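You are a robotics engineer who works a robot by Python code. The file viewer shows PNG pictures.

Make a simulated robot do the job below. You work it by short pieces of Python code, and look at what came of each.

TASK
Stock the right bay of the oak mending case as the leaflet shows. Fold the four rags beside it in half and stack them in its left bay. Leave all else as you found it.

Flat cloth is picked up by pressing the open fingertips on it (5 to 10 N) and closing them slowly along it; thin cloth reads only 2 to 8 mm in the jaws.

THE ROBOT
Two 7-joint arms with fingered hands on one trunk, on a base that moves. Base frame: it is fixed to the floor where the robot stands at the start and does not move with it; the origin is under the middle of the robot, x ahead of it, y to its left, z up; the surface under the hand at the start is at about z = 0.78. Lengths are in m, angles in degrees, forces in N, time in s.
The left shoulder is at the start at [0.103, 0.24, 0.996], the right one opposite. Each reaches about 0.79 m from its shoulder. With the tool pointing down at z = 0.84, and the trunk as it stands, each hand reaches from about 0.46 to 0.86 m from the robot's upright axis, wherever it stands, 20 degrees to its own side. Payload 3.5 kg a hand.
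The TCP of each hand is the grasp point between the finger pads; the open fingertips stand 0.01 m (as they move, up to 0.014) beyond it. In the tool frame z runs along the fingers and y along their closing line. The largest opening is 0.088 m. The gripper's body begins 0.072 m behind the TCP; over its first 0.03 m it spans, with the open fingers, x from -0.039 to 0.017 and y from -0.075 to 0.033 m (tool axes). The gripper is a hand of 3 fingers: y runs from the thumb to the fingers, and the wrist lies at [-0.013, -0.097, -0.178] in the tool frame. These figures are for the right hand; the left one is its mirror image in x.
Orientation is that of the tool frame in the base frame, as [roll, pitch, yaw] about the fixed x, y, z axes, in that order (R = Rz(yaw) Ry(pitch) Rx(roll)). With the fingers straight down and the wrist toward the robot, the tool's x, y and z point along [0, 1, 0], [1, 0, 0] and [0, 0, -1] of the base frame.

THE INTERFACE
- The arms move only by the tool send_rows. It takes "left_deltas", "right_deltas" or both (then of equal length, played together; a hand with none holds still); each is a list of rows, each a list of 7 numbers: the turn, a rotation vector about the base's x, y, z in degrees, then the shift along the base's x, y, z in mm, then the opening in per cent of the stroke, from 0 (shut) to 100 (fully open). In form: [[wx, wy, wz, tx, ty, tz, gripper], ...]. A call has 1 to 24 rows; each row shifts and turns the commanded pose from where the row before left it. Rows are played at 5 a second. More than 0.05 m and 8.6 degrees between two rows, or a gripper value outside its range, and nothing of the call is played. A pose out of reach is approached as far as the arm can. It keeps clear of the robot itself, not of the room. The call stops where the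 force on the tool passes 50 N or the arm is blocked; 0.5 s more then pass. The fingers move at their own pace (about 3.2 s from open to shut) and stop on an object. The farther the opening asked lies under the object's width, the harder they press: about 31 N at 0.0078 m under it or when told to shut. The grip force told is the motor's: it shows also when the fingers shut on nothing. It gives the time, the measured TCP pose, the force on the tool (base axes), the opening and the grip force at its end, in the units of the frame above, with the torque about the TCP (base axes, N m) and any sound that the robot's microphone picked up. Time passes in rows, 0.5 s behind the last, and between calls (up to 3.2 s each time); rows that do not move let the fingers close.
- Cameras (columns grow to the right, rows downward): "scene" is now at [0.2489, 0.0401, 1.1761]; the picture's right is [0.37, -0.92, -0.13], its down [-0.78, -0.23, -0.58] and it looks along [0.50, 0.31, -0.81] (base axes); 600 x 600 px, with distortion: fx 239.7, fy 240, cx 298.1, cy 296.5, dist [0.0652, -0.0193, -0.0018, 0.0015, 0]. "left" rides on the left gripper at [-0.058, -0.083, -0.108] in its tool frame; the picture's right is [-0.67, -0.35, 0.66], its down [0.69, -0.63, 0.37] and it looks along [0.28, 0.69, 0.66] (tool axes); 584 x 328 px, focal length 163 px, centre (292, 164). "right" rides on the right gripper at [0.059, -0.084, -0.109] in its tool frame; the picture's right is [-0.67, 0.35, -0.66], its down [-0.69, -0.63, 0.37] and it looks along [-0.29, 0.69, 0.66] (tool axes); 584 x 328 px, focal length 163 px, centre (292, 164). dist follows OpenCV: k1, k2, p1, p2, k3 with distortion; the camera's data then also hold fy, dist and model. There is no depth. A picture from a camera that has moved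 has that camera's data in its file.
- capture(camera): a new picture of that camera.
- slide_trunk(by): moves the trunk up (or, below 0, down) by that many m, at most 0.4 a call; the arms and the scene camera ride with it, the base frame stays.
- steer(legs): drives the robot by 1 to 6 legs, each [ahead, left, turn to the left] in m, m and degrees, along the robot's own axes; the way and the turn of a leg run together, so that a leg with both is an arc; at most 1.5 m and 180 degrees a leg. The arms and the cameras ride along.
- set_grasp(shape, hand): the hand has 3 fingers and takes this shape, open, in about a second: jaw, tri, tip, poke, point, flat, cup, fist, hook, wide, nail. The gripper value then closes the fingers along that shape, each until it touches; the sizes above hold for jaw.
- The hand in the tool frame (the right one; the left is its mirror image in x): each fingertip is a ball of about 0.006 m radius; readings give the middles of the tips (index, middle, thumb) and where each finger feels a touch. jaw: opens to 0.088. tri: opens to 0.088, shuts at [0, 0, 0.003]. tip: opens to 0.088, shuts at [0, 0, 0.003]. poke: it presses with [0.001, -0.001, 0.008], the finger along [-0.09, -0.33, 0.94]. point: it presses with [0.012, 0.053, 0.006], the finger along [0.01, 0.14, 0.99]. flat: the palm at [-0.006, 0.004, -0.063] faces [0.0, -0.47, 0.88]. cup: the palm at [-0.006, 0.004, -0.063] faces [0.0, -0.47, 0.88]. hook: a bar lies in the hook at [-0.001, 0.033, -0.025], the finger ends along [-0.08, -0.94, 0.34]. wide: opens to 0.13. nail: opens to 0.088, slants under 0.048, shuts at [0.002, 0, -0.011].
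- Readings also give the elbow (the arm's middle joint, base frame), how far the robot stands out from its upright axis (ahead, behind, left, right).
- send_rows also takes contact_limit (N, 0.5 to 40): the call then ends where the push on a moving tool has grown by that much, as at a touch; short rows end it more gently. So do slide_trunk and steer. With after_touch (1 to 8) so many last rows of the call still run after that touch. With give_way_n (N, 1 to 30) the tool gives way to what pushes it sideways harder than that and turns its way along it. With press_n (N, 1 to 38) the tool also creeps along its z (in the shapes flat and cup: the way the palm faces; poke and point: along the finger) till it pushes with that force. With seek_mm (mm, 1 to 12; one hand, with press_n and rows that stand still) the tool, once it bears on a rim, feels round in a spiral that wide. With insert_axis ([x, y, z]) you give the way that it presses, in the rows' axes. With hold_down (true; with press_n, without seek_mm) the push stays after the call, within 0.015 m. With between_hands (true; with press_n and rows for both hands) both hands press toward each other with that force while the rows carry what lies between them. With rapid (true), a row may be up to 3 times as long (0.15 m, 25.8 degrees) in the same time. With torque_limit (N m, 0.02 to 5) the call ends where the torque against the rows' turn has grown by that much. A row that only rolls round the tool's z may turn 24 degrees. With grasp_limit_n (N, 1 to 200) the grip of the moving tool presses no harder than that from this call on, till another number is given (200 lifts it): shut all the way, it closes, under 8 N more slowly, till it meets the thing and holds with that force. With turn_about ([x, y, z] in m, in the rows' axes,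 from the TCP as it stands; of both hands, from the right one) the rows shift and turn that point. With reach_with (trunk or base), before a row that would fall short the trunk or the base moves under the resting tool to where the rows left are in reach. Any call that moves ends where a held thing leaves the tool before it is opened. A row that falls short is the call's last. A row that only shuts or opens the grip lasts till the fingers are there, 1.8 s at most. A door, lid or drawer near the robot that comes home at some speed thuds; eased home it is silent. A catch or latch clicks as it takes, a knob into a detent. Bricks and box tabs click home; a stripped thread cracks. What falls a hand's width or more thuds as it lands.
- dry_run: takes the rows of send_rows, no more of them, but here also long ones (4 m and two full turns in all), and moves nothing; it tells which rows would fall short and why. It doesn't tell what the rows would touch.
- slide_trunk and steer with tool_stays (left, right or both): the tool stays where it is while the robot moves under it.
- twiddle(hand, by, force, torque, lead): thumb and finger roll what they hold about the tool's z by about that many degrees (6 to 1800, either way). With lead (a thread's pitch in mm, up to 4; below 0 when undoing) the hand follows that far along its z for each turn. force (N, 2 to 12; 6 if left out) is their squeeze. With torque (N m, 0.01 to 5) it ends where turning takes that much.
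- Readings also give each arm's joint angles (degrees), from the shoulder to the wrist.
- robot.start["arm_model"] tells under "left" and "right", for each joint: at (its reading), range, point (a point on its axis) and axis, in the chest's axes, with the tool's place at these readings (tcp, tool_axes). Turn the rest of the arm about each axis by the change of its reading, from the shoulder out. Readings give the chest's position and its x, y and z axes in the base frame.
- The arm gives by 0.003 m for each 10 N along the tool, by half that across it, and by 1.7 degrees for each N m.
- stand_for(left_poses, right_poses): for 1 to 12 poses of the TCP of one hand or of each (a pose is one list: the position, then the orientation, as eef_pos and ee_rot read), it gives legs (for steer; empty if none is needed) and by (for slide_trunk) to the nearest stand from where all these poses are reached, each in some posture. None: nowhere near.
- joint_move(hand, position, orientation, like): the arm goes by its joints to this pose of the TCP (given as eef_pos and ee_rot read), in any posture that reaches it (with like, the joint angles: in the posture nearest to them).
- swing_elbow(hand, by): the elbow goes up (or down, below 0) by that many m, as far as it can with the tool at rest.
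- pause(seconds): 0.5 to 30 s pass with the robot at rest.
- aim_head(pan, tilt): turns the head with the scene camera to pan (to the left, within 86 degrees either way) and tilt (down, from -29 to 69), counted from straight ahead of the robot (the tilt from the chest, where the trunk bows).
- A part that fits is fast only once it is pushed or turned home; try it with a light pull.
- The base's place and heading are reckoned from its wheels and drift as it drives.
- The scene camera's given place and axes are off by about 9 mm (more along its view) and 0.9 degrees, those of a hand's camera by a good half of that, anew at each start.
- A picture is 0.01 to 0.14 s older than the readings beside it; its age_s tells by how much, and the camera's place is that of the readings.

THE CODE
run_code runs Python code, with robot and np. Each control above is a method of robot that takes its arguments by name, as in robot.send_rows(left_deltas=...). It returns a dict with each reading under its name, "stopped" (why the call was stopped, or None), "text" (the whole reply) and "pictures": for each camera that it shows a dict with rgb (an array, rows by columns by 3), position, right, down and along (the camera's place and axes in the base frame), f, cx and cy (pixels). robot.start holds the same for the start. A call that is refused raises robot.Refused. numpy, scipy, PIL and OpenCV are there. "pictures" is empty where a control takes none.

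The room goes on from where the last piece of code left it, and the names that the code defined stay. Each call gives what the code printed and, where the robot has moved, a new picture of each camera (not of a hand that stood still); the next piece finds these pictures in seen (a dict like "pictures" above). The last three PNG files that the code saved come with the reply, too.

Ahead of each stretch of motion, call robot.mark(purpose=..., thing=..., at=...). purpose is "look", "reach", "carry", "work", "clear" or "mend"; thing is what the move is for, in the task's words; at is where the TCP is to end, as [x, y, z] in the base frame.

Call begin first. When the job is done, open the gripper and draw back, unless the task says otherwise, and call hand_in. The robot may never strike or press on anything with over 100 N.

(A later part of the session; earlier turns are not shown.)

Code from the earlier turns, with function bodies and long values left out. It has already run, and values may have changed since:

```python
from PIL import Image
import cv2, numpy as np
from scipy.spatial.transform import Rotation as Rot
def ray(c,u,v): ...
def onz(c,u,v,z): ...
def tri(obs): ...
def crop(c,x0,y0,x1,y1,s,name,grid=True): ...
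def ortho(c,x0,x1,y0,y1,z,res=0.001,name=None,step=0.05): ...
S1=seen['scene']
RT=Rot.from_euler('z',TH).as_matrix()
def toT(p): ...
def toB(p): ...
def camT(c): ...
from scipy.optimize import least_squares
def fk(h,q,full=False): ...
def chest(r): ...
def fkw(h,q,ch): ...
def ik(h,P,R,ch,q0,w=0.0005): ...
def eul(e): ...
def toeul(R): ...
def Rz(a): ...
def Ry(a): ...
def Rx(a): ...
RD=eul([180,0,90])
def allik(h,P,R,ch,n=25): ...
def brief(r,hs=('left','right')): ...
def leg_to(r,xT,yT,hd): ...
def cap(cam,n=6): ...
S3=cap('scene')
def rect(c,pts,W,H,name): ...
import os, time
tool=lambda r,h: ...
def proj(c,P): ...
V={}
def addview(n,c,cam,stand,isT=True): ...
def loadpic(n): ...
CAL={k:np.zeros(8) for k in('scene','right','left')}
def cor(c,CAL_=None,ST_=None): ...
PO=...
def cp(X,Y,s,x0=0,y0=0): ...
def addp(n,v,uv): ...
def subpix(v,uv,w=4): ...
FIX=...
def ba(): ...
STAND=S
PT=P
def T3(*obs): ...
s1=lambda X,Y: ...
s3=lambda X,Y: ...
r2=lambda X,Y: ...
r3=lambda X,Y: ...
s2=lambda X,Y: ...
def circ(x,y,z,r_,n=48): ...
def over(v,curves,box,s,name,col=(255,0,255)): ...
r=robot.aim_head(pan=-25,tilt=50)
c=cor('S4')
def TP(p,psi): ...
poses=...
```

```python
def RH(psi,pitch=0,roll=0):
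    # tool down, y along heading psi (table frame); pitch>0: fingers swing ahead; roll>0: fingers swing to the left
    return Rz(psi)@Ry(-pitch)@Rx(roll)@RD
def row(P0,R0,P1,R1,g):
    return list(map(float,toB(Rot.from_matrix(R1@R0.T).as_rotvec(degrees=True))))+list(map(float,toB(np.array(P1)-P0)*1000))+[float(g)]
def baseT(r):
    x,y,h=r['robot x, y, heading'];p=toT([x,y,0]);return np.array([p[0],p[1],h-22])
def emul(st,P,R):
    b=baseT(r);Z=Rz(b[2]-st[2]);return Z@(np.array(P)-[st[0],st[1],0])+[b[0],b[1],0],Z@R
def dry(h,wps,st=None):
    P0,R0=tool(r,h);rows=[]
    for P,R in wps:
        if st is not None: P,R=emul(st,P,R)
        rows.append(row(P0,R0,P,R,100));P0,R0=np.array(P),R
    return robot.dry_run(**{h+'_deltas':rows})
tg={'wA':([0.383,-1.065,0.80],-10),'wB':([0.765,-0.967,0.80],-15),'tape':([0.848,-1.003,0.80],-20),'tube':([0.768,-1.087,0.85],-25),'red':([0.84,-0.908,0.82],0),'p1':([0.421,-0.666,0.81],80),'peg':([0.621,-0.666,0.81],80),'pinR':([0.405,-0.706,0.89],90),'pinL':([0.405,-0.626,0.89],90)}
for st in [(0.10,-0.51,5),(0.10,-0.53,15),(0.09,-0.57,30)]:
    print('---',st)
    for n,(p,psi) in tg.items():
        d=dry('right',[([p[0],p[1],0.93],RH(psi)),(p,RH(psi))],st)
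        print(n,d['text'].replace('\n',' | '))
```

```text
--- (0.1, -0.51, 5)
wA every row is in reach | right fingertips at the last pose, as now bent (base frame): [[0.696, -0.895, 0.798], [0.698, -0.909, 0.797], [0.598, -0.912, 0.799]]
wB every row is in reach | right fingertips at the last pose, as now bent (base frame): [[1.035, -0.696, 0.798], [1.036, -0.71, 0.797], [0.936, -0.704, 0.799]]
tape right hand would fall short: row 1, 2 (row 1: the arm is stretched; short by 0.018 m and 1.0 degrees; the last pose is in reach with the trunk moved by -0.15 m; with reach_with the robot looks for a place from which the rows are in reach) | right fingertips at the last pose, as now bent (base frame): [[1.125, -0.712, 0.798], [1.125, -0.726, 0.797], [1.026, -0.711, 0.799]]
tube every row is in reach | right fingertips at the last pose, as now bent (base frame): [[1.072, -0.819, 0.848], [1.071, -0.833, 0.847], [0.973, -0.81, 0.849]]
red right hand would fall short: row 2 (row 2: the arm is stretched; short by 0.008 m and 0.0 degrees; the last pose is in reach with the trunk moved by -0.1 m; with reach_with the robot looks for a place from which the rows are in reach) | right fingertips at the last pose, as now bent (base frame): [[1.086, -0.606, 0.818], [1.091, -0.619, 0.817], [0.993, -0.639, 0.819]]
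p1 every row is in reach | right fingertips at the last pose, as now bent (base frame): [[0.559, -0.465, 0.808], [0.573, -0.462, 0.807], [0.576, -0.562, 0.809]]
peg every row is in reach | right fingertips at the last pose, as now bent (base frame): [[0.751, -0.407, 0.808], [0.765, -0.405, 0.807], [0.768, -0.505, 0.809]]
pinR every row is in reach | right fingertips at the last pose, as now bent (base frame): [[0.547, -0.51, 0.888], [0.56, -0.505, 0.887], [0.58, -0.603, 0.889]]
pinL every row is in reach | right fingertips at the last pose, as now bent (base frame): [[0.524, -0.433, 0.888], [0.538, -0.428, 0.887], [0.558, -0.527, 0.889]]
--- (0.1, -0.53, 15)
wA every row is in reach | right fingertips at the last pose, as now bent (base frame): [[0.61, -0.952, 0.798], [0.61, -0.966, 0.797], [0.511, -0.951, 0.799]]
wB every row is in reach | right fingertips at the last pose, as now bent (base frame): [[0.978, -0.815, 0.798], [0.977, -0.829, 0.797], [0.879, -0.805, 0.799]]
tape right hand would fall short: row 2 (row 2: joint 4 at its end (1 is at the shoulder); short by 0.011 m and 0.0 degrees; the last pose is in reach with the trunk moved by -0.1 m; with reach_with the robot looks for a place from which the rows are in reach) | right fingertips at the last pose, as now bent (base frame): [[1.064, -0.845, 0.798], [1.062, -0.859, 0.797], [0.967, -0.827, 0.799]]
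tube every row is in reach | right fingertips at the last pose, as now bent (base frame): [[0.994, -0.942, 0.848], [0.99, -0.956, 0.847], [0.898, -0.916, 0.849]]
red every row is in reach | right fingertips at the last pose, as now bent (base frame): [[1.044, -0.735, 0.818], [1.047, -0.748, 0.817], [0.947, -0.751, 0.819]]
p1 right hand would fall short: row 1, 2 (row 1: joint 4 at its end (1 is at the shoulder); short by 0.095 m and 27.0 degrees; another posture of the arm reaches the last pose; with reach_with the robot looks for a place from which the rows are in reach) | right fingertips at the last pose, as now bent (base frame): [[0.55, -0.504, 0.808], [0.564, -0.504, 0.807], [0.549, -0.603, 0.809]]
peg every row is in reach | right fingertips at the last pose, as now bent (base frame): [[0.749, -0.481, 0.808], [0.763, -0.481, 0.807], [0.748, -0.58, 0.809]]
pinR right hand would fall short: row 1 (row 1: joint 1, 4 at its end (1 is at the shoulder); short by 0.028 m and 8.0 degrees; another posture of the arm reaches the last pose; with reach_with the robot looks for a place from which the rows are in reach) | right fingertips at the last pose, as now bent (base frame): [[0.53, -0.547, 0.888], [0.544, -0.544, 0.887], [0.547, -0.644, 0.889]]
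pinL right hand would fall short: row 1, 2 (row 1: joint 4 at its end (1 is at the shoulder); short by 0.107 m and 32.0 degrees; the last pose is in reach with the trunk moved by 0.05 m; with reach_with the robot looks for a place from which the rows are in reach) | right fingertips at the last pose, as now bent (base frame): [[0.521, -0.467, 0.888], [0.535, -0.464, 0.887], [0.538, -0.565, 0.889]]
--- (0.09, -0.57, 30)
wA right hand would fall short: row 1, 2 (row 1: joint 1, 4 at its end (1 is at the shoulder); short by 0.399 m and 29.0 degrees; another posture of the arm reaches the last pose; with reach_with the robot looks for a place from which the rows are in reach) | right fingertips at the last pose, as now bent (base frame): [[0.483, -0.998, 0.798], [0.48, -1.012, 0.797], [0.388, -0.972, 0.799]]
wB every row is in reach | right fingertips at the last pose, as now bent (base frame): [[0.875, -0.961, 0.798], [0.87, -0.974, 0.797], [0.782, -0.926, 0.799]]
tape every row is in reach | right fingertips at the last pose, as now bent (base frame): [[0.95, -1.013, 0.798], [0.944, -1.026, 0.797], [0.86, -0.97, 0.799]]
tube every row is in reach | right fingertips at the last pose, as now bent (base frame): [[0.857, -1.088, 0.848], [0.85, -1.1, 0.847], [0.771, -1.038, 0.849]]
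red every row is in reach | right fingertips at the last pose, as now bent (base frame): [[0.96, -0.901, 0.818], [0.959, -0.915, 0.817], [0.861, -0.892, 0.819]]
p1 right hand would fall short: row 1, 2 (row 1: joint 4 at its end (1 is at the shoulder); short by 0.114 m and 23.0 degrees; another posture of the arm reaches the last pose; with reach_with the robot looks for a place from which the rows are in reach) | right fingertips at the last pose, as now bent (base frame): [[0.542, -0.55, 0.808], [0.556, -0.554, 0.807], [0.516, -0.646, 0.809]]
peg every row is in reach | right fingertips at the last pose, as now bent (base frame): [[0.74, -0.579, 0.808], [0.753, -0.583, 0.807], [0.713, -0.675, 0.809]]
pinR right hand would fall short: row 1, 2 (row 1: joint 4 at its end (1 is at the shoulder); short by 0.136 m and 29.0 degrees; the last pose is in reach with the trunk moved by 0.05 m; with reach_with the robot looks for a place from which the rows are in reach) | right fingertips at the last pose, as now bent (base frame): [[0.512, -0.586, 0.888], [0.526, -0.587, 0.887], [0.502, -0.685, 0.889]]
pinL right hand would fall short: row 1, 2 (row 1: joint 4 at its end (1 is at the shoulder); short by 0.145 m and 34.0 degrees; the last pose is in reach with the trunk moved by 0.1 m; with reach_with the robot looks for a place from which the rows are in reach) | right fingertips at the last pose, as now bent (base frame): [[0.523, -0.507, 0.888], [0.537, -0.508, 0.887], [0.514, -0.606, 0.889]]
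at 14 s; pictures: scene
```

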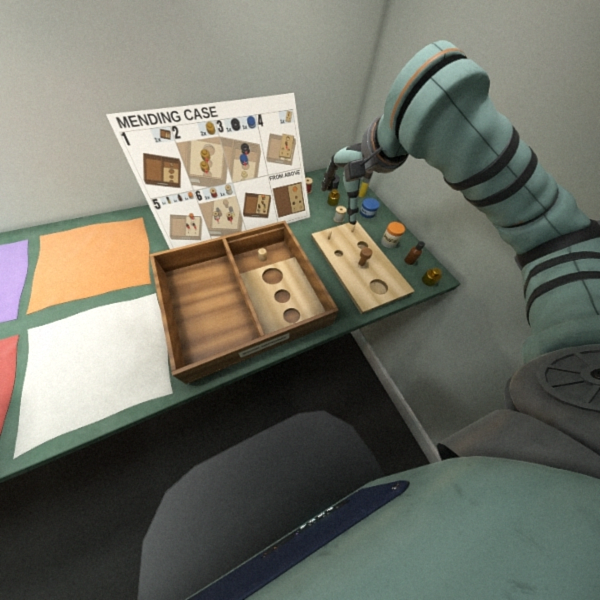

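```python
from scipy.ndimage import map_coordinates,gaussian_filter
def findedge(v,uv,nrm,w=2.5,thr=4):
    c=V[v]
    if 'sm' not in c: c['sm']=gaussian_filter(np.sqrt(c['rgb'].astype(np.float32)/255)*255,(0.5,0.5,0))
    ts=np.arange(-w-.5,w+.51,0.25);P=uv[:,None,:]+ts[None,:,None]*nrm[:,None,:]
    I=np.stack([map_coordinates(c['sm'][...,k],[P[...,1],P[...,0]],order=1,mode='nearest') for k in range(3)],-1)
    g=np.linalg.norm(I[:,4:]-I[:,:-4],axis=-1);t=ts[2:-2]
    i=np.argmax(g*(1-0.25*(t/w)**2),1);ok=(i>0)&(i<len(t)-1);gm=g[np.arange(len(i)),i]
    wgt=np.clip(g-0.7*gm[:,None],0,None)*(np.abs(t[None]-t[i][:,None])<1.3);tt=(wgt*t).sum(1)/(wgt.sum(1)+1e-9)
    H,W=c['rgb'].shape[:2];ok&=(gm>thr)&(uv[:,0]>2)&(uv[:,0]<W-3)&(uv[:,1]>2)&(uv[:,1]<H-3)
    if c.get('mask') is not None:
        ok&=~c['mask'][np.clip(uv[:,1].round().astype(int),0,H-1),np.clip(uv[:,0].round().astype(int),0,W-1)]
    return uv+tt[:,None]*nrm,ok
def setmask(v,polys):
    m=np.zeros(V[v]['rgb'].shape[:2],np.uint8)
    for p in polys: cv2.fillPoly(m,[np.int32(p)],1)
    V[v]['mask']=m>0
HANDOPEN=[[(298,150),(355,121),(420,121),(584,130),(584,328),(460,328),(440,270),(385,207),(335,228),(320,236),(296,254),(270,262),(257,255),(258,238),(280,217),(305,205),(313,192),(330,172),(308,171)]]
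for v in('R0','R1','R2','R3'): setmask(v,HANDOPEN)
setmask('S3',[[(363,312),(378,288),(420,250),(470,230),(600,300),(600,410),(470,322),(418,322),(404,330),(405,356),(391,356),(386,305),(378,318),(366,319)]])
setmask('S4',[[(322,188),(328,150),(370,125),(420,40),(500,50),(600,220),(600,400),(520,350),(410,160),(385,180),(360,200),(360,226),(347,226),(345,180),(337,190)]])
def hulls(c,x,y,prof,ax=None):
    out=[]
    for (r0,z0,r1,z1) in prof:
        P=np.r_[circ(x,y,z0,r0,33)[:-1],circ(x,y,z1,r1,33)[:-1]]
        if ax is not None: P=ax(P)
        uv=proj(c,P);i=cv2.convexHull(np.float32(uv),returnPoints=False)[:,0];out.append(uv[i])
    return out
def sdist(hs,p):
    ds=[]
    for h in hs:
        e=np.roll(h,-1,0)-h;n=np.stack([e[:,1],-e[:,0]],1);n/=np.linalg.norm(n,axis=1)[:,None]+1e-12
        if ((h-h.mean(0))*n).sum()<0:n=-n
        ds.append((p@n.T-(h*n).sum(1)).max(1))
    return np.min(ds,0)
def silsamples(hs,step=1.0):
    U=[];N=[]
    for h in hs:
        hh=np.r_[h,h[:1]];d=np.r_[0,np.cumsum(np.linalg.norm(np.diff(hh,axis=0),axis=1))];t=np.arange(0,d[-1],step)
        f=lambda t:np.stack([np.interp(t%d[-1],d,hh[:,0]),np.interp(t%d[-1],d,hh[:,1])],1)
        p=f(t);e=f(t+.6)-f(t-.6);n=np.stack([e[:,1],-e[:,0]],1);n/=np.linalg.norm(n,axis=1)[:,None]
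        k=sdist(hs,p)>-0.05;U.append(p[k]);N.append(n[k])
    return np.concatenate(U),np.concatenate(N)
ZT=0.78
OB={ # x,y and profile sections (r0,z0,r1,z1) as a function of the size parameters
'wA':dict(xy=[0.3836,-1.0646],s=[0.018,0.026,0.008,0.042]),'wB':dict(xy=[0.7654,-0.9665],s=[0.018,0.026,0.008,0.042]),
'bottle':dict(xy=[0.4589,-1.0558],s=[0.014,0.045,0.008,0.070]),'jar':dict(xy=[0.5418,-1.0405],s=[0.022,0.05,0.023,0.061]),
'tin':dict(xy=[0.6819,-1.0598],s=[0.025,0.035]),'tube':dict(xy=[0.7678,-1.0872],s=[0.0105,0.089]),'tape':dict(xy=[0.8483,-1.0027],s=[0.025,0.033]),
'white':dict(xy=[0.6744,-0.9376],s=[0.016,0.045]),'red':dict(xy=[0.8517,-0.9148],s=[0.016,0.045])}
def prof(n,s,z=None):
    z=ZT if z is None else z
    if len(s)==2: return [(s[0],z,s[0],z+s[1])]
    if n=='bottle': return [(s[0],z,s[0],z+s[1]),(s[0],z+s[1],s[2],z+s[1]+.008),(s[2],z+s[1],s[2],z+s[3])]
    return [(s[0],z,s[0],z+s[1]),(s[2],z+s[1],s[2],z+s[3])]
def fitob(n,views,ws=(3,2,1.5),free=True,sig=0.004):
    o=OB[n];cs={v:cor(v) for v in views};x=np.r_[o['xy'],o['s']];x0=x.copy()
    for w in ws:
        E={}
        for v in views:
            u,nn=silsamples(hulls(cs[v],x[0],x[1],prof(n,x[2:])));p,ok=findedge(v,u,nn,w);E[v]=p[ok]
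        def f(x): return np.concatenate([sdist(hulls(cs[v],x[0],x[1],prof(n,x[2:])),E[v])/0.4 for v in views if len(E[v])]+[(x[2:]-x0[2:])/(sig if free else 1e-5)])
        x=least_squares(f,x,loss='cauchy',x_scale=1e-3,diff_step=None).x
    o['xy']=list(x[:2]);o['s']=list(x[2:]);print(n,x,{v:len(E[v]) for v in views})
def showob(ns,views,name,S=200):
    rows=[]
    for n in ns:
        o=OB[n];t=[]
        for v in views:
            c=cor(v);hs=hulls(c,*o['xy'],prof(n,o['s']));t.append(tile(v,hs,S))
        rows.append(np.hstack(t))
    Image.fromarray(np.vstack(rows)).save(name)
def tile(v,hs,S=200,pad=1.7,closed=True):
    a=np.concatenate(hs);m=(a.max(0)+a.min(0))/2;half=max((a.max(0)-a.min(0)).max()*pad/2,8);s=S/(2*half)
    M=np.array([[s,0,S/2-s*m[0]],[0,s,S/2-s*m[1]]])
    im=cv2.warpAffine((np.power(V[v]['rgb']/255.,0.75)*255).astype(np.uint8),M,(S,S),flags=cv2.INTER_CUBIC)
    if np.abs(a).max()<3000:
        for h in hs: cv2.polylines(im,[np.int32((h*s+M[:,2])*8)],closed,(255,0,255),1,cv2.LINE_AA,3)
    cv2.putText(im,v,(2,12),0,.45,(255,255,0),1);return im
for n,vs in dict(wA=['S1','S3','S4','R2'],wB=['S1','S2','S4','R3'],bottle=['S1','S3','S4','R2','R3'],jar=['S3','S4','R3'],tin=['S1','S2','S4'],tube=['S1','S2'],tape=['S1','S2','S3','R3'],white=['S1','S2','S3','S4','R3']).items(): fitob(n,vs)
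showob(['wA','wB','bottle','jar'],['S1','S2','S3','S4','R2','R3'],'c1.png')
showob(['tin','tube','tape','white','red'],['S1','S2','S3','S4','R3'],'c2.png')
```

```text
wA [ 0.3822 -1.0606  0.0176  0.0279  0.0108  0.0405] {'S1': 44, 'S3': 74, 'S4': 59, 'R2': 40}
wB [ 0.7702 -0.9735  0.0175  0.0267  0.0046  0.0467] {'S1': 37, 'S2': 33, 'S4': 44, 'R3': 42}
bottle [ 0.4589 -1.0567  0.0139  0.0425  0.0084  0.0699] {'S1': 59, 'S3': 83, 'S4': 75, 'R2': 48, 'R3': 102}
jar [ 0.5439 -1.0443  0.0231  0.0534  0.0234  0.0582] {'S3': 84, 'S4': 77, 'R3': 92}
tin [ 0.6879 -1.0652  0.0231  0.0341] {'S1': 40, 'S2': 35, 'S4': 57}
tube [ 0.7707 -1.0943  0.0109  0.084 ] {'S1': 57, 'S2': 42}
tape [ 0.8548 -1.0099  0.028   0.0256] {'S1': 41, 'S2': 35, 'S3': 18, 'R3': 10}
white [ 0.6884 -0.9499  0.0149  0.0418] {'S1': 42, 'S2': 30, 'S3': 40, 'S4': 42, 'R3': 37}
at 14 s; pictures: c1.png, c2.png
```

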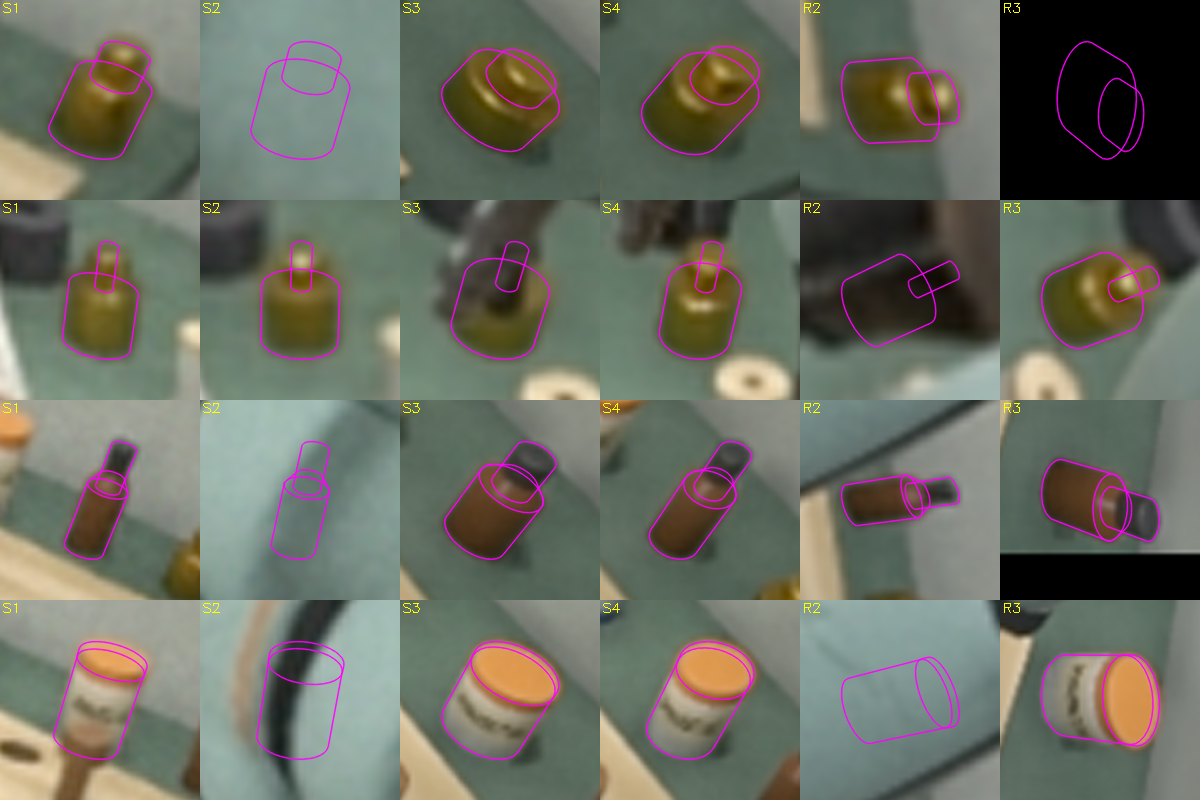

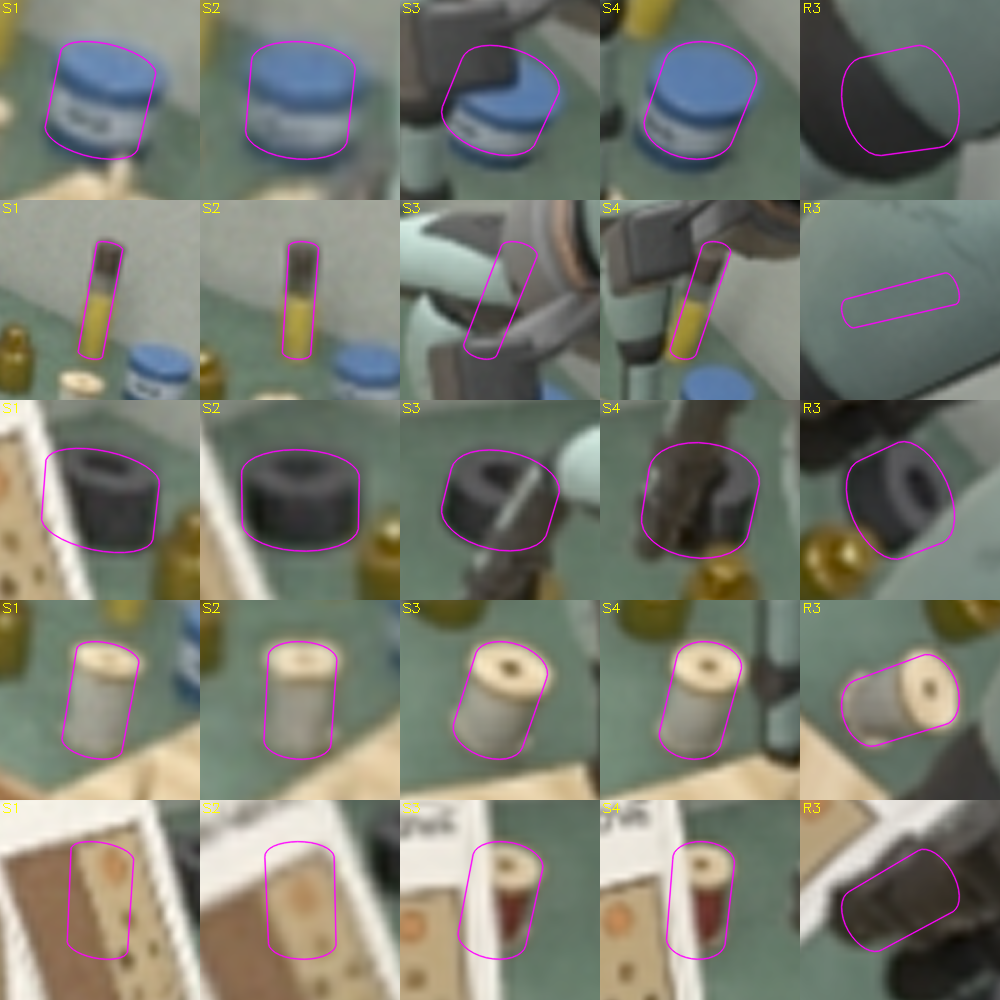

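```python
M=dict(cx=0.52,cy=-0.666,cyaw=0.0,a=0.142,b=0.080,t=0.008,zc=0.851,zp=0.800,s1=-0.099,s2=-0.041,s3=0.025,s4=0.101,r1=0.0195,r3=0.027,rp=0.009,zpeg=0.8185,
       tx=0.504,ty=-0.9075,tyaw=0.0,ta=0.141,tb=0.079,tz=0.80,hj=-0.094,rj=0.024,hs=0.046,hy=0.040,rt=0.012,rb=0.016,kx=-0.01,kz=0.847,kr=0.015,
       ux=0.52,uy=-0.666,uyaw=np.pi,uz=0.85)
def loc(x,y,yaw,P):
    P=np.array(P,float);c,s=np.cos(yaw),np.sin(yaw);return np.stack([x+c*P[:,0]-s*P[:,1],y+s*P[:,0]+c*P[:,1],P[:,2]],1)
def seg(p,q,n=24,e=0.06): return np.array(p)+np.linspace(e,1-e,n)[:,None]*(np.array(q)-np.array(p))
def curves(m,names):
    o={};a,b,t,z=m['a'],m['b'],m['t'],m['zc'];C=lambda P:loc(m['cx'],m['cy'],m['cyaw'],P)
    for n in names:
        if n=='p1': o[n]=C(circ(m['s1'],0,m['zp'],m['r1'],41))
        elif n=='p2': o[n]=C(circ(m['s2'],0,m['zp'],m['r1'],41))
        elif n=='p3': o[n]=C(circ(m['s3'],0,m['zp'],m['r3'],41))
        elif n=='peg': o[n]=C(circ(m['s4'],0,m['zpeg'],m['rp'],21))
        elif n=='Ro': o[n]=C(seg([-a,-b-t,z],[a,-b-t,z]))
        elif n=='Ri': o[n]=C(seg([-a,-b,z],[a,-b,z]))
        elif n=='Li': o[n]=C(seg([-a,b,z],[a,b,z]))
        elif n=='Bo': o[n]=C(seg([a+t,-b,z],[a+t,b+.17,z]))
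        elif n=='Bi': o[n]=C(seg([a,-b,z],[a,b,z],14))
        elif n=='Fo': o[n]=C(seg([-a-t,-b,z],[-a-t,b+.17,z]))
        elif n=='Fi': o[n]=C(seg([-a,-b,z],[-a,b,z],14))
        else:
            k=n[0];T=lambda P:loc(m[k+'x'],m[k+'y'],m[k+'yaw'],P);A,B,Z=m['ta'],m['tb'],m[k+'z'];q=n[1:]
            if q=='j': o[n]=T(circ(m['hj'],0,Z,m['rj'],41))
            elif q=='t': o[n]=T(circ(m['hs'],m['hy'],Z,m['rt'],25))
            elif q=='b': o[n]=T(circ(m['hs'],-m['hy'],Z,m['rb'],25))
            elif q=='k': o[n]=T(circ(m['kx'],0,m['kz']-m['tz']+Z,m['kr'],25))
            elif q=='B': o[n]=T(seg([A,-B,Z],[A,B,Z],14))
            elif q=='F': o[n]=T(seg([-A,-B,Z],[-A,B,Z],14))
            elif q=='R': o[n]=T(seg([-A,-B,Z],[A,-B,Z]))
            elif q=='L': o[n]=T(seg([-A,B,Z],[A,B,Z]))
    return o
USE={'S3':'p1 p2 p3 Ro Ri Li Bo Bi Fo tj tt tb tB tF tR tL'.split(),'S4':'p1 p2 p3 Ro Ri Li Bo Bi Fo tj tt tb tB tF tR tL'.split(),
'R3':'p1 p2 p3 Ro Li Bo Bi Fo Fi tj tt tB tR tL'.split(),'S1':'p3 Ro Li Bo Fo tj tt tb tR tB'.split(),'R2':'p2 Bo Fo'.split()}
DV={}
_cor0=cor
def cor(c,CAL_=None,ST_=None,dv=None):
    n=c if isinstance(c,str) else None
    d=_cor0(c,CAL_,ST_)
    dv=DV.get(n) if dv is None else dv
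    if dv is not None:
        Q=cv2.Rodrigues(np.array(dv[:3]))[0];d['position']=d['position']+dv[3:6]
        for k in('right','down','along'): d[k]=Q@d[k]
    return d
def normals(uv):
    e=np.gradient(uv,axis=0);n=np.stack([e[:,1],-e[:,0]],1);return n/(np.linalg.norm(n,axis=1)[:,None]+1e-9)
REF=1;ZPRI=[0.78,0.01];MPRI={}
def bigba(ws=(2.5,1.5),views=None,fixcal=False,fixm=False,it=4,verbose=True):
    global ZT
    views=views or [v for v in V if v in USE or any(v in PO[n] for n in PT)]
    mk=list(M);pn=list(PT);idx={};x=[]
    def reg(k,val): idx[k]=np.arange(len(x),len(x)+len(val));x.extend(val)
    for k in CAL: reg(('c',k),CAL[k][:7])
    for k in STAND: reg(('s',k),STAND[k])
    for v in views: reg(('v',v),DV.get(v,np.zeros(6)))
    reg('m',[M[k] for k in mk])
    for n in pn: reg(('p',n),PT[n])
    reg('z',[ZT]);x=np.array(x,float);N=len(x);mu=x.copy();sg=np.full(N,0.05)
    for k in CAL:
        m_=1 if k=='scene' else .6;i=idx[('c',k)]
        if fixcal: sg[i]=1e-6
        else: mu[i]=0;sg[i]=[0.012*m_]*3+[0.007*m_]*2+[0.012*m_]+[0.003]
    for k in STAND:
        i=idx[('s',k)];sg[i]=1e-6 if k==REF else 0.02;mu[i]=x[i] if k==REF else 0
    for v in views: i=idx[('v',v)];mu[i]=0;sg[i]=[0.0012]*3+[0.0004]*3
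    if fixm:
        sg[idx['m']]=1e-6;sg[idx['z']]=1e-6
        for n in pn: sg[idx[('p',n)]]=1e-6
    else:
        mu[idx['z']]=ZPRI[0];sg[idx['z']]=ZPRI[1]
        for k,(a_,b_) in MPRI.items(): i=idx['m'][mk.index(k)];mu[i]=a_;sg[i]=b_
    def cam(x,v):
        c=V[v];return cor(v,{c['cam']:x[idx[('c',c['cam'])]]},{c['stand']:x[idx[('s',c['stand'])]]},x[idx[('v',v)]])
    for w in ws:
        E={}
        for v in views:
            c=cam(x,v);E[v]={}
            for n,P in curves(dict(zip(mk,x[idx['m']])),USE.get(v,[])).items():
                uv=proj(c,P);nn=normals(uv);p,ok=findedge(v,uv,nn,w);ok&=((P-c['position'])@c['along']>0.02)
                if ok.sum()>3: E[v][n]=(p[ok],nn[ok],ok)
        def res(v,c,cu,x):
            o=[((proj(c,cu[n][ok])-p)*nn).sum(1)/0.45 for n,(p,nn,ok) in E[v].items()]
            ns=[n for n in pn if v in PO[n]]
            if ns: o.append(((proj(c,np.array([x[idx[('p',n)]] for n in ns]))-np.array([PO[n][v] for n in ns]))/0.5).ravel())
            for v_,p,uv,s_ in FIX:
                if v_==v: o.append((proj(c,p)[0]-uv)/s_)
            return np.concatenate(o) if o else np.zeros(0)
        alln=sorted({n for v in views for n in E[v]})
        for _ in range(it):
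            H=np.diag(1/sg**2);g=(x-mu)/sg**2;h=1e-6
            cu0=curves(dict(zip(mk,x[idx['m']])),alln);cud={}
            if not fixm:
                for j in idx['m']:
                    y=x.copy();y[j]+=h;cud[j]=curves(dict(zip(mk,y[idx['m']])),alln)
            rms={}
            for v in views:
                c0=cam(x,v);r0=res(v,c0,cu0,x)
                if not len(r0): continue
                J=[];I=[]
                for j in np.r_[idx[('c',V[v]['cam'])],idx[('s',V[v]['stand'])],idx[('v',v)]]:
                    y=x.copy();y[j]+=h;J.append((res(v,cam(y,v),cu0,x)-r0)/h);I.append(j)
                if not fixm:
                    if E[v]:
                        for j in idx['m']: J.append((res(v,c0,cud[j],x)-r0)/h);I.append(j)
                    for n in pn:
                        if v in PO[n]:
                            for j in idx[('p',n)]:
                                y=x.copy();y[j]+=h;J.append((res(v,c0,cu0,y)-r0)/h);I.append(j)
                J=np.array(J).T;wt=1/(1+r0**2);H[np.ix_(I,I)]+=J.T@(J*wt[:,None]);g[I]+=J.T@(wt*r0);rms[v]=(len(r0),round(float(np.median(np.abs(r0))*.45),2))
            for n in pn:
                if n[0] in 'vorw':
                    i,j=idx[('p',n)][2],idx['z'][0];e=(x[i]-x[j]-0.002);W=1e6;H[i,i]+=W;H[j,j]+=W;H[i,j]-=W;H[j,i]-=W;g[i]+=W*e;g[j]-=W*e
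            x=x-np.linalg.solve(H,g)
    for k in CAL: CAL[k]=x[idx[('c',k)]].copy()
    for k in STAND:
        if any(V[v]['stand']==k for v in views): STAND[k]=x[idx[('s',k)]].copy()
    for v in views: DV[v]=x[idx[('v',v)]].copy()
    M.update(zip(mk,map(float,x[idx['m']])))
    for n in pn: PT[n]=x[idx[('p',n)]].copy()
    ZT=float(x[idx['z']][0]);sd=np.sqrt(np.diag(np.linalg.inv(H)))
    if verbose:
        print(rms)
        if not fixcal:
            for k in CAL: print(k,np.degrees(CAL[k][:3]),CAL[k][3:]*1000,'sd',sd[idx[('c',k)]][3:6]*1000)
        print('stands',STAND)
        if not fixm: print('ZT',round(ZT,4),{k:round(M[k],4) for k in mk},'sd',{k:round(sd[idx['m']][mk.index(k)]*1000,2) for k in('cx','cy','zp')})
        print('dv',{v:np.round(DV[v][3:]*1000,1).tolist() for v in views[-4:]})
FIX=[f for f in FIX if not(f[0] in('R3','L3') and f[3]==1.5)]
for n in('p1','p2','p3'): PT.pop(n,None)
t=time.time();bigba((3,2,1.5));print(time.time()-t)
over('R3',list(curves(M,USE['R3']).values()),(0,60,330,328),4,'c1.png');over('S3',list(curves(M,USE['S3']).values()),(250,320,490,490),5,'c2.png');
```

```text
{'S0': (22, 0.05), 'R0': (28, 0.22), 'S1': (285, 0.19), 'S2': (34, 0.1), 'R2': (103, 0.25), 'R1': (32, 0.18), 'S3': (464, 0.09), 'R3': (337, 0.1), 'L3': (26, 0.08), 'S4': (413, 0.09)}
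scene [-0.1915 -0.6512 -0.2492] [-2.0694 -3.0693 18.4988  0.9505] sd [0.7214 0.8383 1.1419]
right [-0.6307  0.2425  0.4749] [-5.2202  2.9902  2.5229  0.3826] sd [0.7752 0.7607 1.2933]
left [-0.04   -0.2144 -0.179 ] [ -2.2469   0.5353 -10.9484  -0.6321] sd [1.3253 1.3024 1.781 ]
stands {0: array([ 0.0035, -0.0055, -0.0061]), 1: array([0., 0., 0.])}
ZT 0.7789 {'cx': 0.5176, 'cy': -0.6669, 'cyaw': -0.0044, 'a': 0.1404, 'b': 0.0805, 't': 0.0078, 'zc': 0.8499, 'zp': 0.7988, 's1': -0.0961, 's2': -0.038, 's3': 0.0291, 's4': 0.101, 'r1': 0.0199, 'r3': 0.0266, 'rp': 0.009, 'zpeg': 0.8185, 'tx': 0.5058, 'ty': -0.9088, 'tyaw': 0.0007, 'ta': 0.143, 'tb': 0.0789, 'tz': 0.7985, 'hj': -0.0952, 'rj': 0.0237, 'hs': 0.0447, 'hy': 0.0401, 'rt': 0.0118, 'rb': 0.0152, 'kx': -0.01, 'kz': 0.847, 'kr': 0.015, 'ux': 0.52, 'uy': -0.666, 'uyaw': 3.1416, 'uz': 0.85} sd {'cx': np.float64(1.05), 'cy': np.float64(0.72), 'zp': np.float64(1.42)}
dv {'S3': [0.1, 0.0, -0.1], 'R3': [-0.1, -0.0, 0.1], 'L3': [-0.0, 0.0, 0.0], 'S4': [0.0, 0.0, 0.0]}
2.803947687149048
at 14 s; pictures: c1.png, c2.png
```

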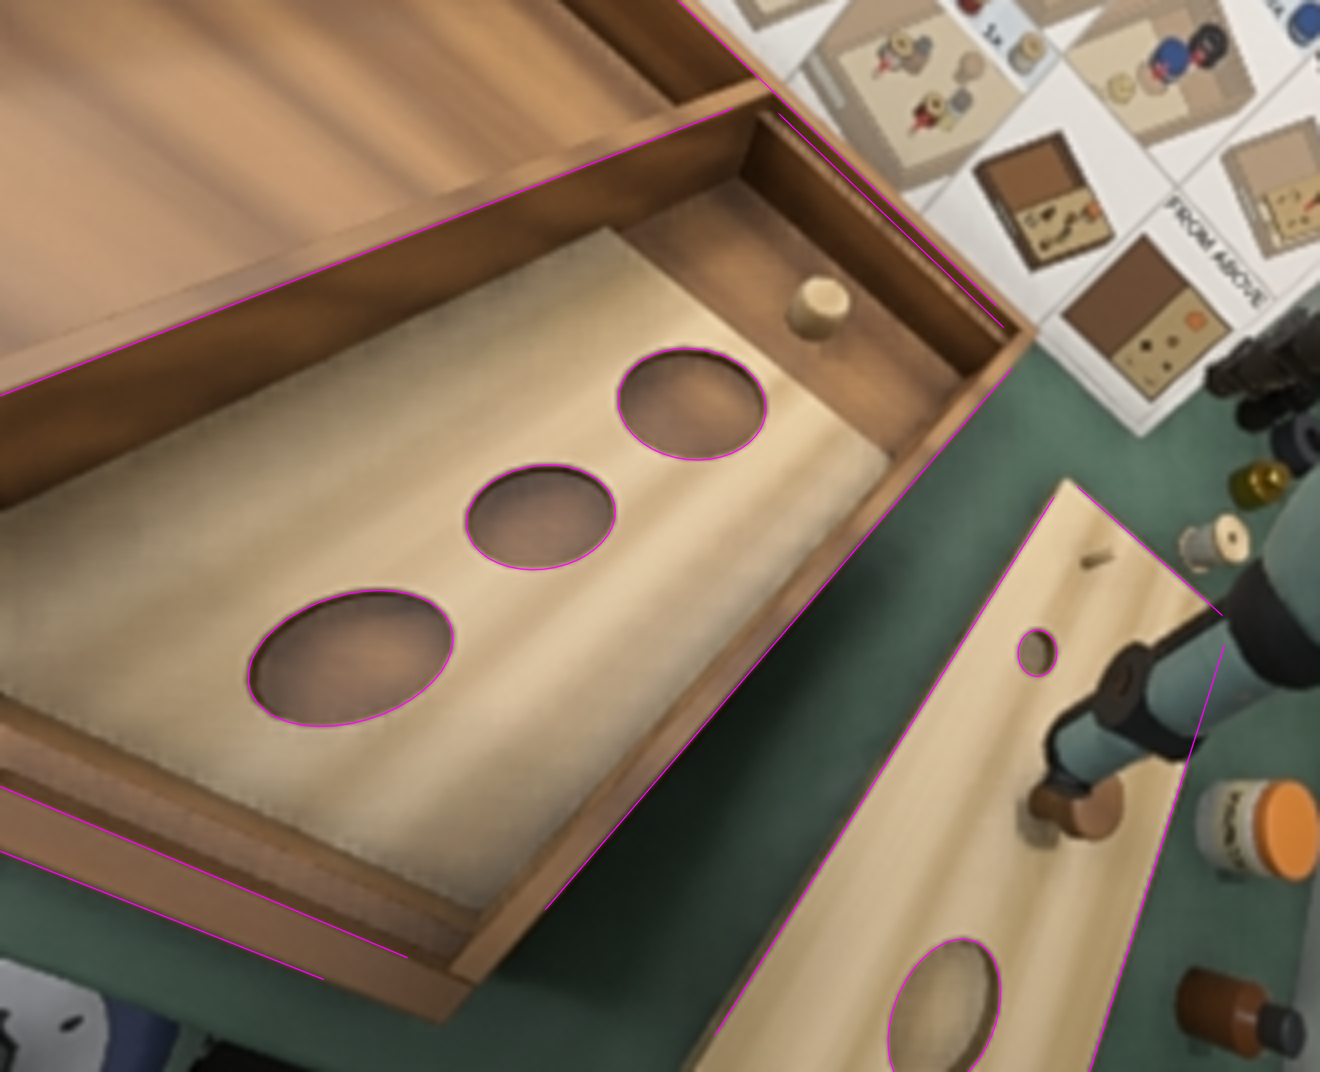

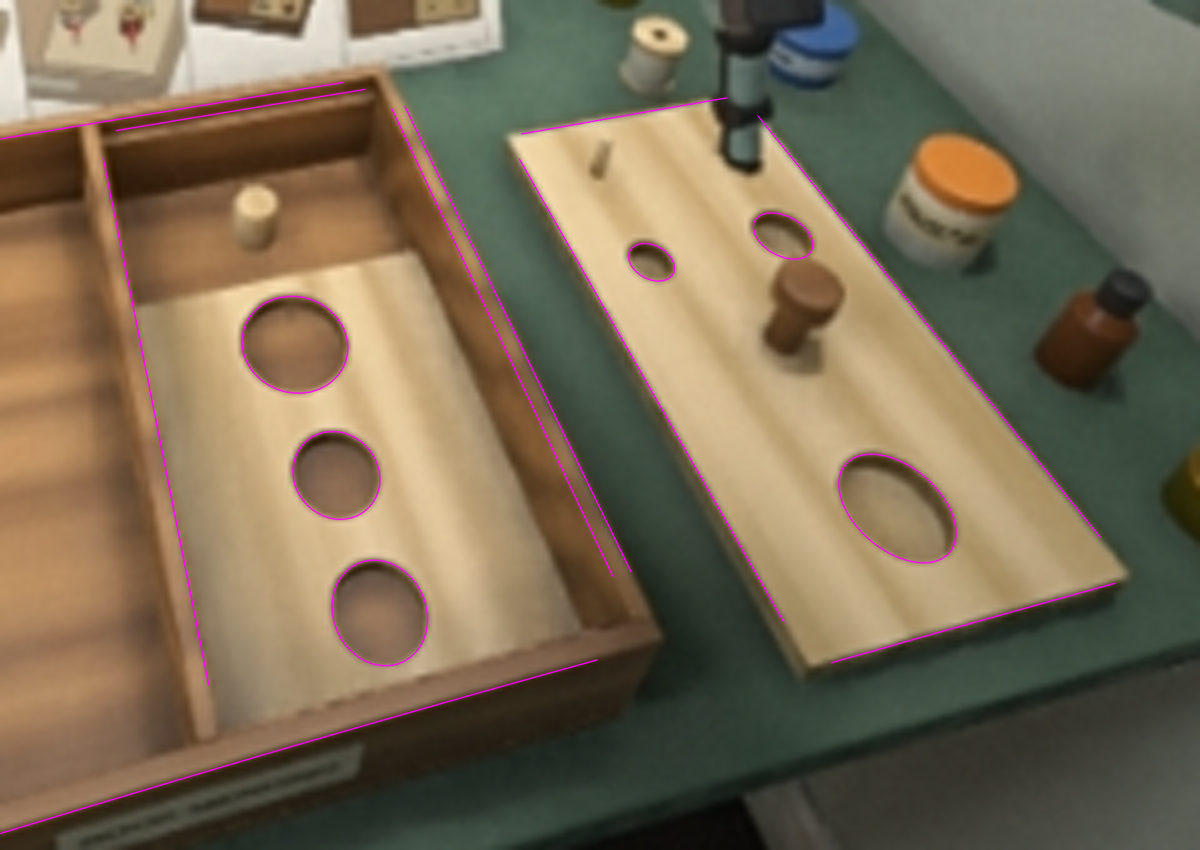

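```python
sh=0.003;M['cx']+=sh;M['a']+=0.0035
for k in('s1','s2','s3','s4'): M[k]-=sh
bigba((1.5,1.2))
from scipy.spatial.transform import Slerp
GRIP={'left':100.,'right':100.}
def pct(w): return float(np.clip(w/0.088*100,0,100))
def plan(P0,R0,g0,wps,vmax=0.036,wmax=7.5,blend=0.04,n=None,acc=2.0,dec=2.5):
    # wps: list of (P,R,g); returns list of (P,R,g) per row; corners are rounded, the pace eases in and out
    Ps=[np.array(P0,float)]+[np.array(w[0],float) for w in wps];Rs=[R0]+[w[1] for w in wps];gs=[g0]+[w[2] for w in wps]
    cost=[max(np.linalg.norm(Ps[i+1]-Ps[i])/vmax,np.degrees(Rot.from_matrix(Rs[i+1]@Rs[i].T).magnitude())/wmax,1e-3) for i in range(len(wps))]
    T=np.r_[0,np.cumsum(cost)];sl=Slerp(T,Rot.from_matrix(np.array(Rs)));Ps=np.array(Ps)
    lin=lambda t:np.array([np.interp(t,T,Ps[:,k]) for k in range(3)])
    def pos(t):
        for i in range(1,len(T)-1):
            b=min(blend/vmax,cost[i-1]*.5,cost[i]*.5)
            if abs(t-T[i])<b:
                u=(t-T[i]+b)/(2*b);return (1-u)**2*lin(T[i]-b)+2*u*(1-u)*Ps[i]+u*u*lin(T[i]+b)
        return lin(t)
    N=n or 1
    while True:
        k=np.arange(N)+.5;sp=np.minimum(1,np.minimum(k/acc+.12,(N-k)/dec+.05))
        if n or sp.sum()>=T[-1]: break
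        N+=1
    ts=np.minimum(np.cumsum(sp)/sp.sum()*T[-1],T[-1])
    return [(pos(t),sl(t).as_matrix(),float(np.interp(t,T,gs))) for t in ts]
def torows(P0,R0,pl):
    rows=[]
    for P,R,g in pl: rows.append(row(P0,R0,P,R,g));P0,R0=P,R
    return rows
def go(h,wps,show=True,check=True,pk={},**kw):
    global r
    P0,R0=tool(r,h)
    wps=[(w[0],w[1] if w[1] is not None else R0,w[2] if w[2] is not None else GRIP[h]) for w in wps]
    rows=torows(P0,R0,plan(P0,R0,GRIP[h],wps,**pk))
    if len(rows)>24 and not pk.get('long'): print('rows',len(rows))
    for i in range(0,len(rows),24):
        part=rows[i:i+24]
        if check and 'reach_with' not in kw:
            d=robot.dry_run(**{h+'_deltas':part})['text']
            if 'every row is in reach' not in d: print('DRY:',d);raise RuntimeError('not in reach')
        r=robot.send_rows(**{h+'_deltas':part},**kw);GRIP[h]=part[-1][6]
        if r['stopped']: break
    if show: st(h)
    return r
def psi_of(R): return np.degrees(np.arctan2(R[1,1],R[0,1]))
def st(h='right'):
    P,R=tool(r,h);print(h,'t',r['time'],'stop',r['stopped'],'P',P,'psi %.1f'%psi_of(R),'z',R[:,2].round(3),'F',toT(r[h+'_ft_force']).round(1),'Tq',toT(r[h+'_torque']).round(2),'w',r[h+'_grip_width'],'gf',r[h+'_grip_force'],'\n   q',r[h+'_joint angles'],'elb',toT(r[h+'_elbow']).round(3),'trunk',r['trunk travel left (down, up)'],'base',baseT(r).round(4))
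    known=('time','left_','right_','trunk travel','robot x','stands out','chest','head pan')
    for l in r['text'].split('\n'):
        if l and (not l.startswith(known) or 'touch' in l): print('  >>',l)
def mark(p,thing,P): robot.mark(purpose=p,thing=thing,at=[float(v) for v in toB(P)])
STN=1;TOOLV={}
def shot(n,cam='right',k=4,mask=None):
    c=addview(n,cap(cam,k),cam,STN);TOOLV[n]={h:tool(r,h)+(np.array(r[h+'_fingertips']),) for h in('left','right')}
    if mask: setmask(n,mask)
    return c
fitob('wA',['S1','S3','S4','R2'])
x,y=OB['wA']['xy']
mark('reach','brass weight',[x,y,0.80])
go('right',[([x+0.01,y+0.05,0.96],RH(-8),pct(0.066)),([x,y,0.885],RH(-15),pct(0.058))])
```

```text
{'S0': (22, 0.08), 'R0': (28, 0.22), 'S1': (262, 0.21), 'S2': (34, 0.09), 'R2': (98, 0.28), 'R1': (32, 0.18), 'S3': (457, 0.09), 'R3': (336, 0.11), 'L3': (26, 0.13), 'S4': (413, 0.09)}
scene [-0.1482 -0.6669 -0.2393] [-1.6473 -2.992  18.7778  0.2387] sd [0.7314 0.842  1.1452]
right [-0.5646  0.3833  0.4575] [-5.6456  3.2382  2.084   0.4592] sd [0.7801 0.7666 1.2991]
left [ 0.0149 -0.2706 -0.1533] [ -2.4157   0.8105 -10.8493  -0.6656] sd [1.3416 1.3076 1.7879]
stands {0: array([ 0.0038, -0.0041, -0.0071]), 1: array([0., 0., 0.])}
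ZT 0.7788 {'cx': 0.5216, 'cy': -0.6672, 'cyaw': -0.0044, 'a': 0.1445, 'b': 0.0805, 't': 0.0076, 'zc': 0.8502, 'zp': 0.7992, 's1': -0.1, 's2': -0.042, 's3': 0.025, 's4': 0.098, 'r1': 0.0198, 'r3': 0.0266, 'rp': 0.009, 'zpeg': 0.8185, 'tx': 0.5057, 'ty': -0.9088, 'tyaw': 0.0001, 'ta': 0.143, 'tb': 0.0789, 'tz': 0.7991, 'hj': -0.0951, 'rj': 0.0237, 'hs': 0.0446, 'hy': 0.04, 'rt': 0.0118, 'rb': 0.0153, 'kx': -0.01, 'kz': 0.847, 'kr': 0.015, 'ux': 0.52, 'uy': -0.666, 'uyaw': 3.1416, 'uz': 0.85} sd {'cx': np.float64(1.06), 'cy': np.float64(0.73), 'zp': np.float64(1.42)}
dv {'S3': [0.1, -0.0, -0.2], 'R3': [-0.1, 0.1, -0.0], 'L3': [-0.0, 0.0, 0.0], 'S4': [0.0, -0.0, -0.0]}
wA [ 0.3832 -1.0619  0.0176  0.0281  0.011   0.0403] {'S1': 42, 'S3': 74, 'S4': 59, 'R2': 32}
right t 17.2 stop None P [ 0.383  -1.0623  0.8846] psi -14.9 z [-0.002  0.006 -1.   ] F [-0.1  0.4  1.5] Tq [0.02 0.13 0.01] w 0.0567 gf 0.0 
   q [-3.3, 40.3, 43.9, 113.1, 81.8, -106.0, 31.5] elb [ 0.056 -0.957  0.92 ] trunk [-0.217, 0.238] base [ 0.0314 -0.5033 -0.4   ]
  >> right joints allow a turn about the tool's z of: [180.0, -120.0]
at 17 s; pictures: scene, right
```

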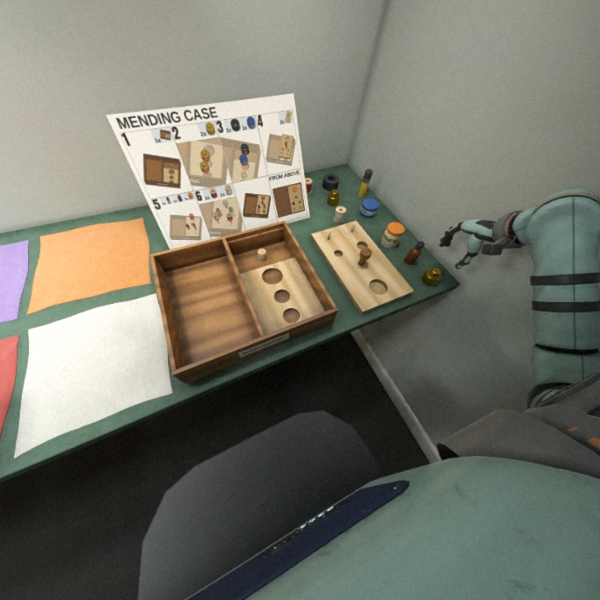

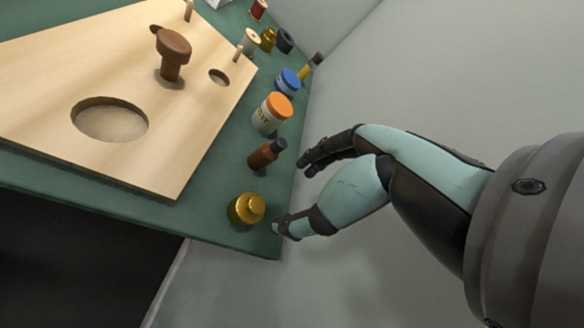

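```python
HANDM=[[(292,160),(355,121),(420,121),(584,130),(584,328),(460,328),(440,270),(385,210),(335,238),(296,245),(270,238),(270,215),(310,200),(330,178),(303,182)]]
shot('R5',mask=HANDM);shot('S5','scene')
USE['R5']='tj tb tF tR'.split();USE['S5']='p1 p2 p3 Ro Ri Li Bo Bi Fo tj tt tb tB tF tR tL'.split()
addp('tFR','R5',subpix('R5',(176,200),3));addp('tab','R5',subpix('R5',(279,260.5),3));addp('spW','R5',(252.5,35))
P,R,tp=TOOLV['R5']['right'];tips=tp@R.T+P
bigba((2.5,1.5))
for n,vs in dict(wA=['S1','S3','S5','R2','R5'],wB=['S1','S2','S5','R3','R5'],bottle=['S1','S3','S5','R2','R3','R5'],jar=['S3','S5','R3','R5'],tin=['S1','S2','S5','R5'],tube=['S1','S2','S5','R5'],tape=['S2','S5','R5'],white=['S1','S2','S3','S5','R3','R5'],red=['R5']).items():
    if n=='wB': OB[n]['s']=list(OB['wA']['s'])
    if n=='tin': OB[n]['s']=[0.025,0.033];OB[n]['xy']=[0.684,-1.064]
    if n=='red': OB[n]['s']=list(OB['white']['s'])
    fitob(n,vs,free=n not in('red','wB'))
showob(['wA','wB','bottle','jar'],['S1','S3','S5','R3','R5'],'c1.png',240)
showob(['tin','tube','tape','white','red'],['S1','S2','S5','R3','R5'],'c2.png')
over('R5',list(curves(M,USE['R5']+['tk']).values())+[circ(*t_,0.006) for t_ in tips],(60,0,360,270),4,'c3.png');
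```

```text
{'S0': (22, 0.1), 'R0': (28, 0.25), 'S1': (277, 0.25), 'S2': (34, 0.09), 'R2': (102, 0.28), 'R1': (32, 0.17), 'S3': (452, 0.09), 'R3': (331, 0.11), 'L3': (26, 0.15), 'S4': (402, 0.09), 'R5': (106, 0.12), 'S5': (406, 0.1)}
scene [-0.1989 -0.7241 -0.2117] [-1.1309 -3.6454 18.9985  0.6029] sd [0.6772 0.7945 1.094 ]
right [-0.5201  0.3529  0.4917] [-5.38    3.3726  2.6953  0.7811] sd [0.7471 0.7295 1.2331]
left [ 0.0362 -0.349  -0.0999] [ -2.5517   0.9871 -10.3573  -0.6737] sd [1.3838 1.3097 1.7318]
stands {0: array([ 0.0039, -0.0027, -0.0077]), 1: array([ 0., -0.,  0.])}
ZT 0.7786 {'cx': 0.5222, 'cy': -0.6675, 'cyaw': -0.0044, 'a': 0.1446, 'b': 0.0807, 't': 0.0076, 'zc': 0.849, 'zp': 0.798, 's1': -0.1001, 's2': -0.0419, 's3': 0.0252, 's4': 0.098, 'r1': 0.0199, 'r3': 0.0266, 'rp': 0.009, 'zpeg': 0.8185, 'tx': 0.5066, 'ty': -0.9095, 'tyaw': 0.0008, 'ta': 0.1432, 'tb': 0.0789, 'tz': 0.7975, 'hj': -0.0955, 'rj': 0.0239, 'hs': 0.0447, 'hy': 0.04, 'rt': 0.0118, 'rb': 0.0154, 'kx': -0.01, 'kz': 0.847, 'kr': 0.015, 'ux': 0.52, 'uy': -0.666, 'uyaw': 3.1416, 'uz': 0.85} sd {'cx': np.float64(0.97), 'cy': np.float64(0.7), 'zp': np.float64(1.24)}
dv {'L3': [-0.0, 0.0, 0.0], 'S4': [0.0, 0.0, -0.1], 'R5': [-0.0, 0.1, 0.2], 'S5': [0.0, 0.0, -0.0]}
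wA [ 0.3827 -1.0608  0.0184  0.0298  0.0105  0.0426] {'S1': 47, 'S3': 78, 'S5': 62, 'R2': 39, 'R5': 114}
wB [ 0.7726 -0.9738  0.0184  0.0298  0.0105  0.0426] {'S1': 41, 'S2': 32, 'S5': 49, 'R3': 42, 'R5': 67}
bottle [ 0.4594 -1.0556  0.0137  0.0448  0.0083  0.0723] {'S1': 59, 'S3': 84, 'S5': 75, 'R2': 48, 'R3': 102, 'R5': 128}
jar [ 0.5445 -1.0431  0.0225  0.0562  0.0232  0.0607] {'S3': 84, 'S5': 78, 'R3': 93, 'R5': 124}
tin [ 0.6881 -1.0605  0.0219  0.0382] {'S1': 37, 'S2': 35, 'S5': 56, 'R5': 68}
tube [ 0.7661 -1.085   0.0109  0.0889] {'S1': 56, 'S2': 43, 'S5': 70, 'R5': 76}
tape [ 0.8552 -1.0074  0.0268  0.03  ] {'S2': 36, 'S5': 56, 'R5': 69}
white [ 0.6888 -0.9496  0.0148  0.0429] {'S1': 42, 'S2': 29, 'S3': 40, 'S5': 42, 'R3': 42, 'R5': 73}
red [ 0.8777 -0.9125  0.0148  0.0429] {'R5': 41}
at 17 s; pictures: c1.png, c2.png, c3.png
```

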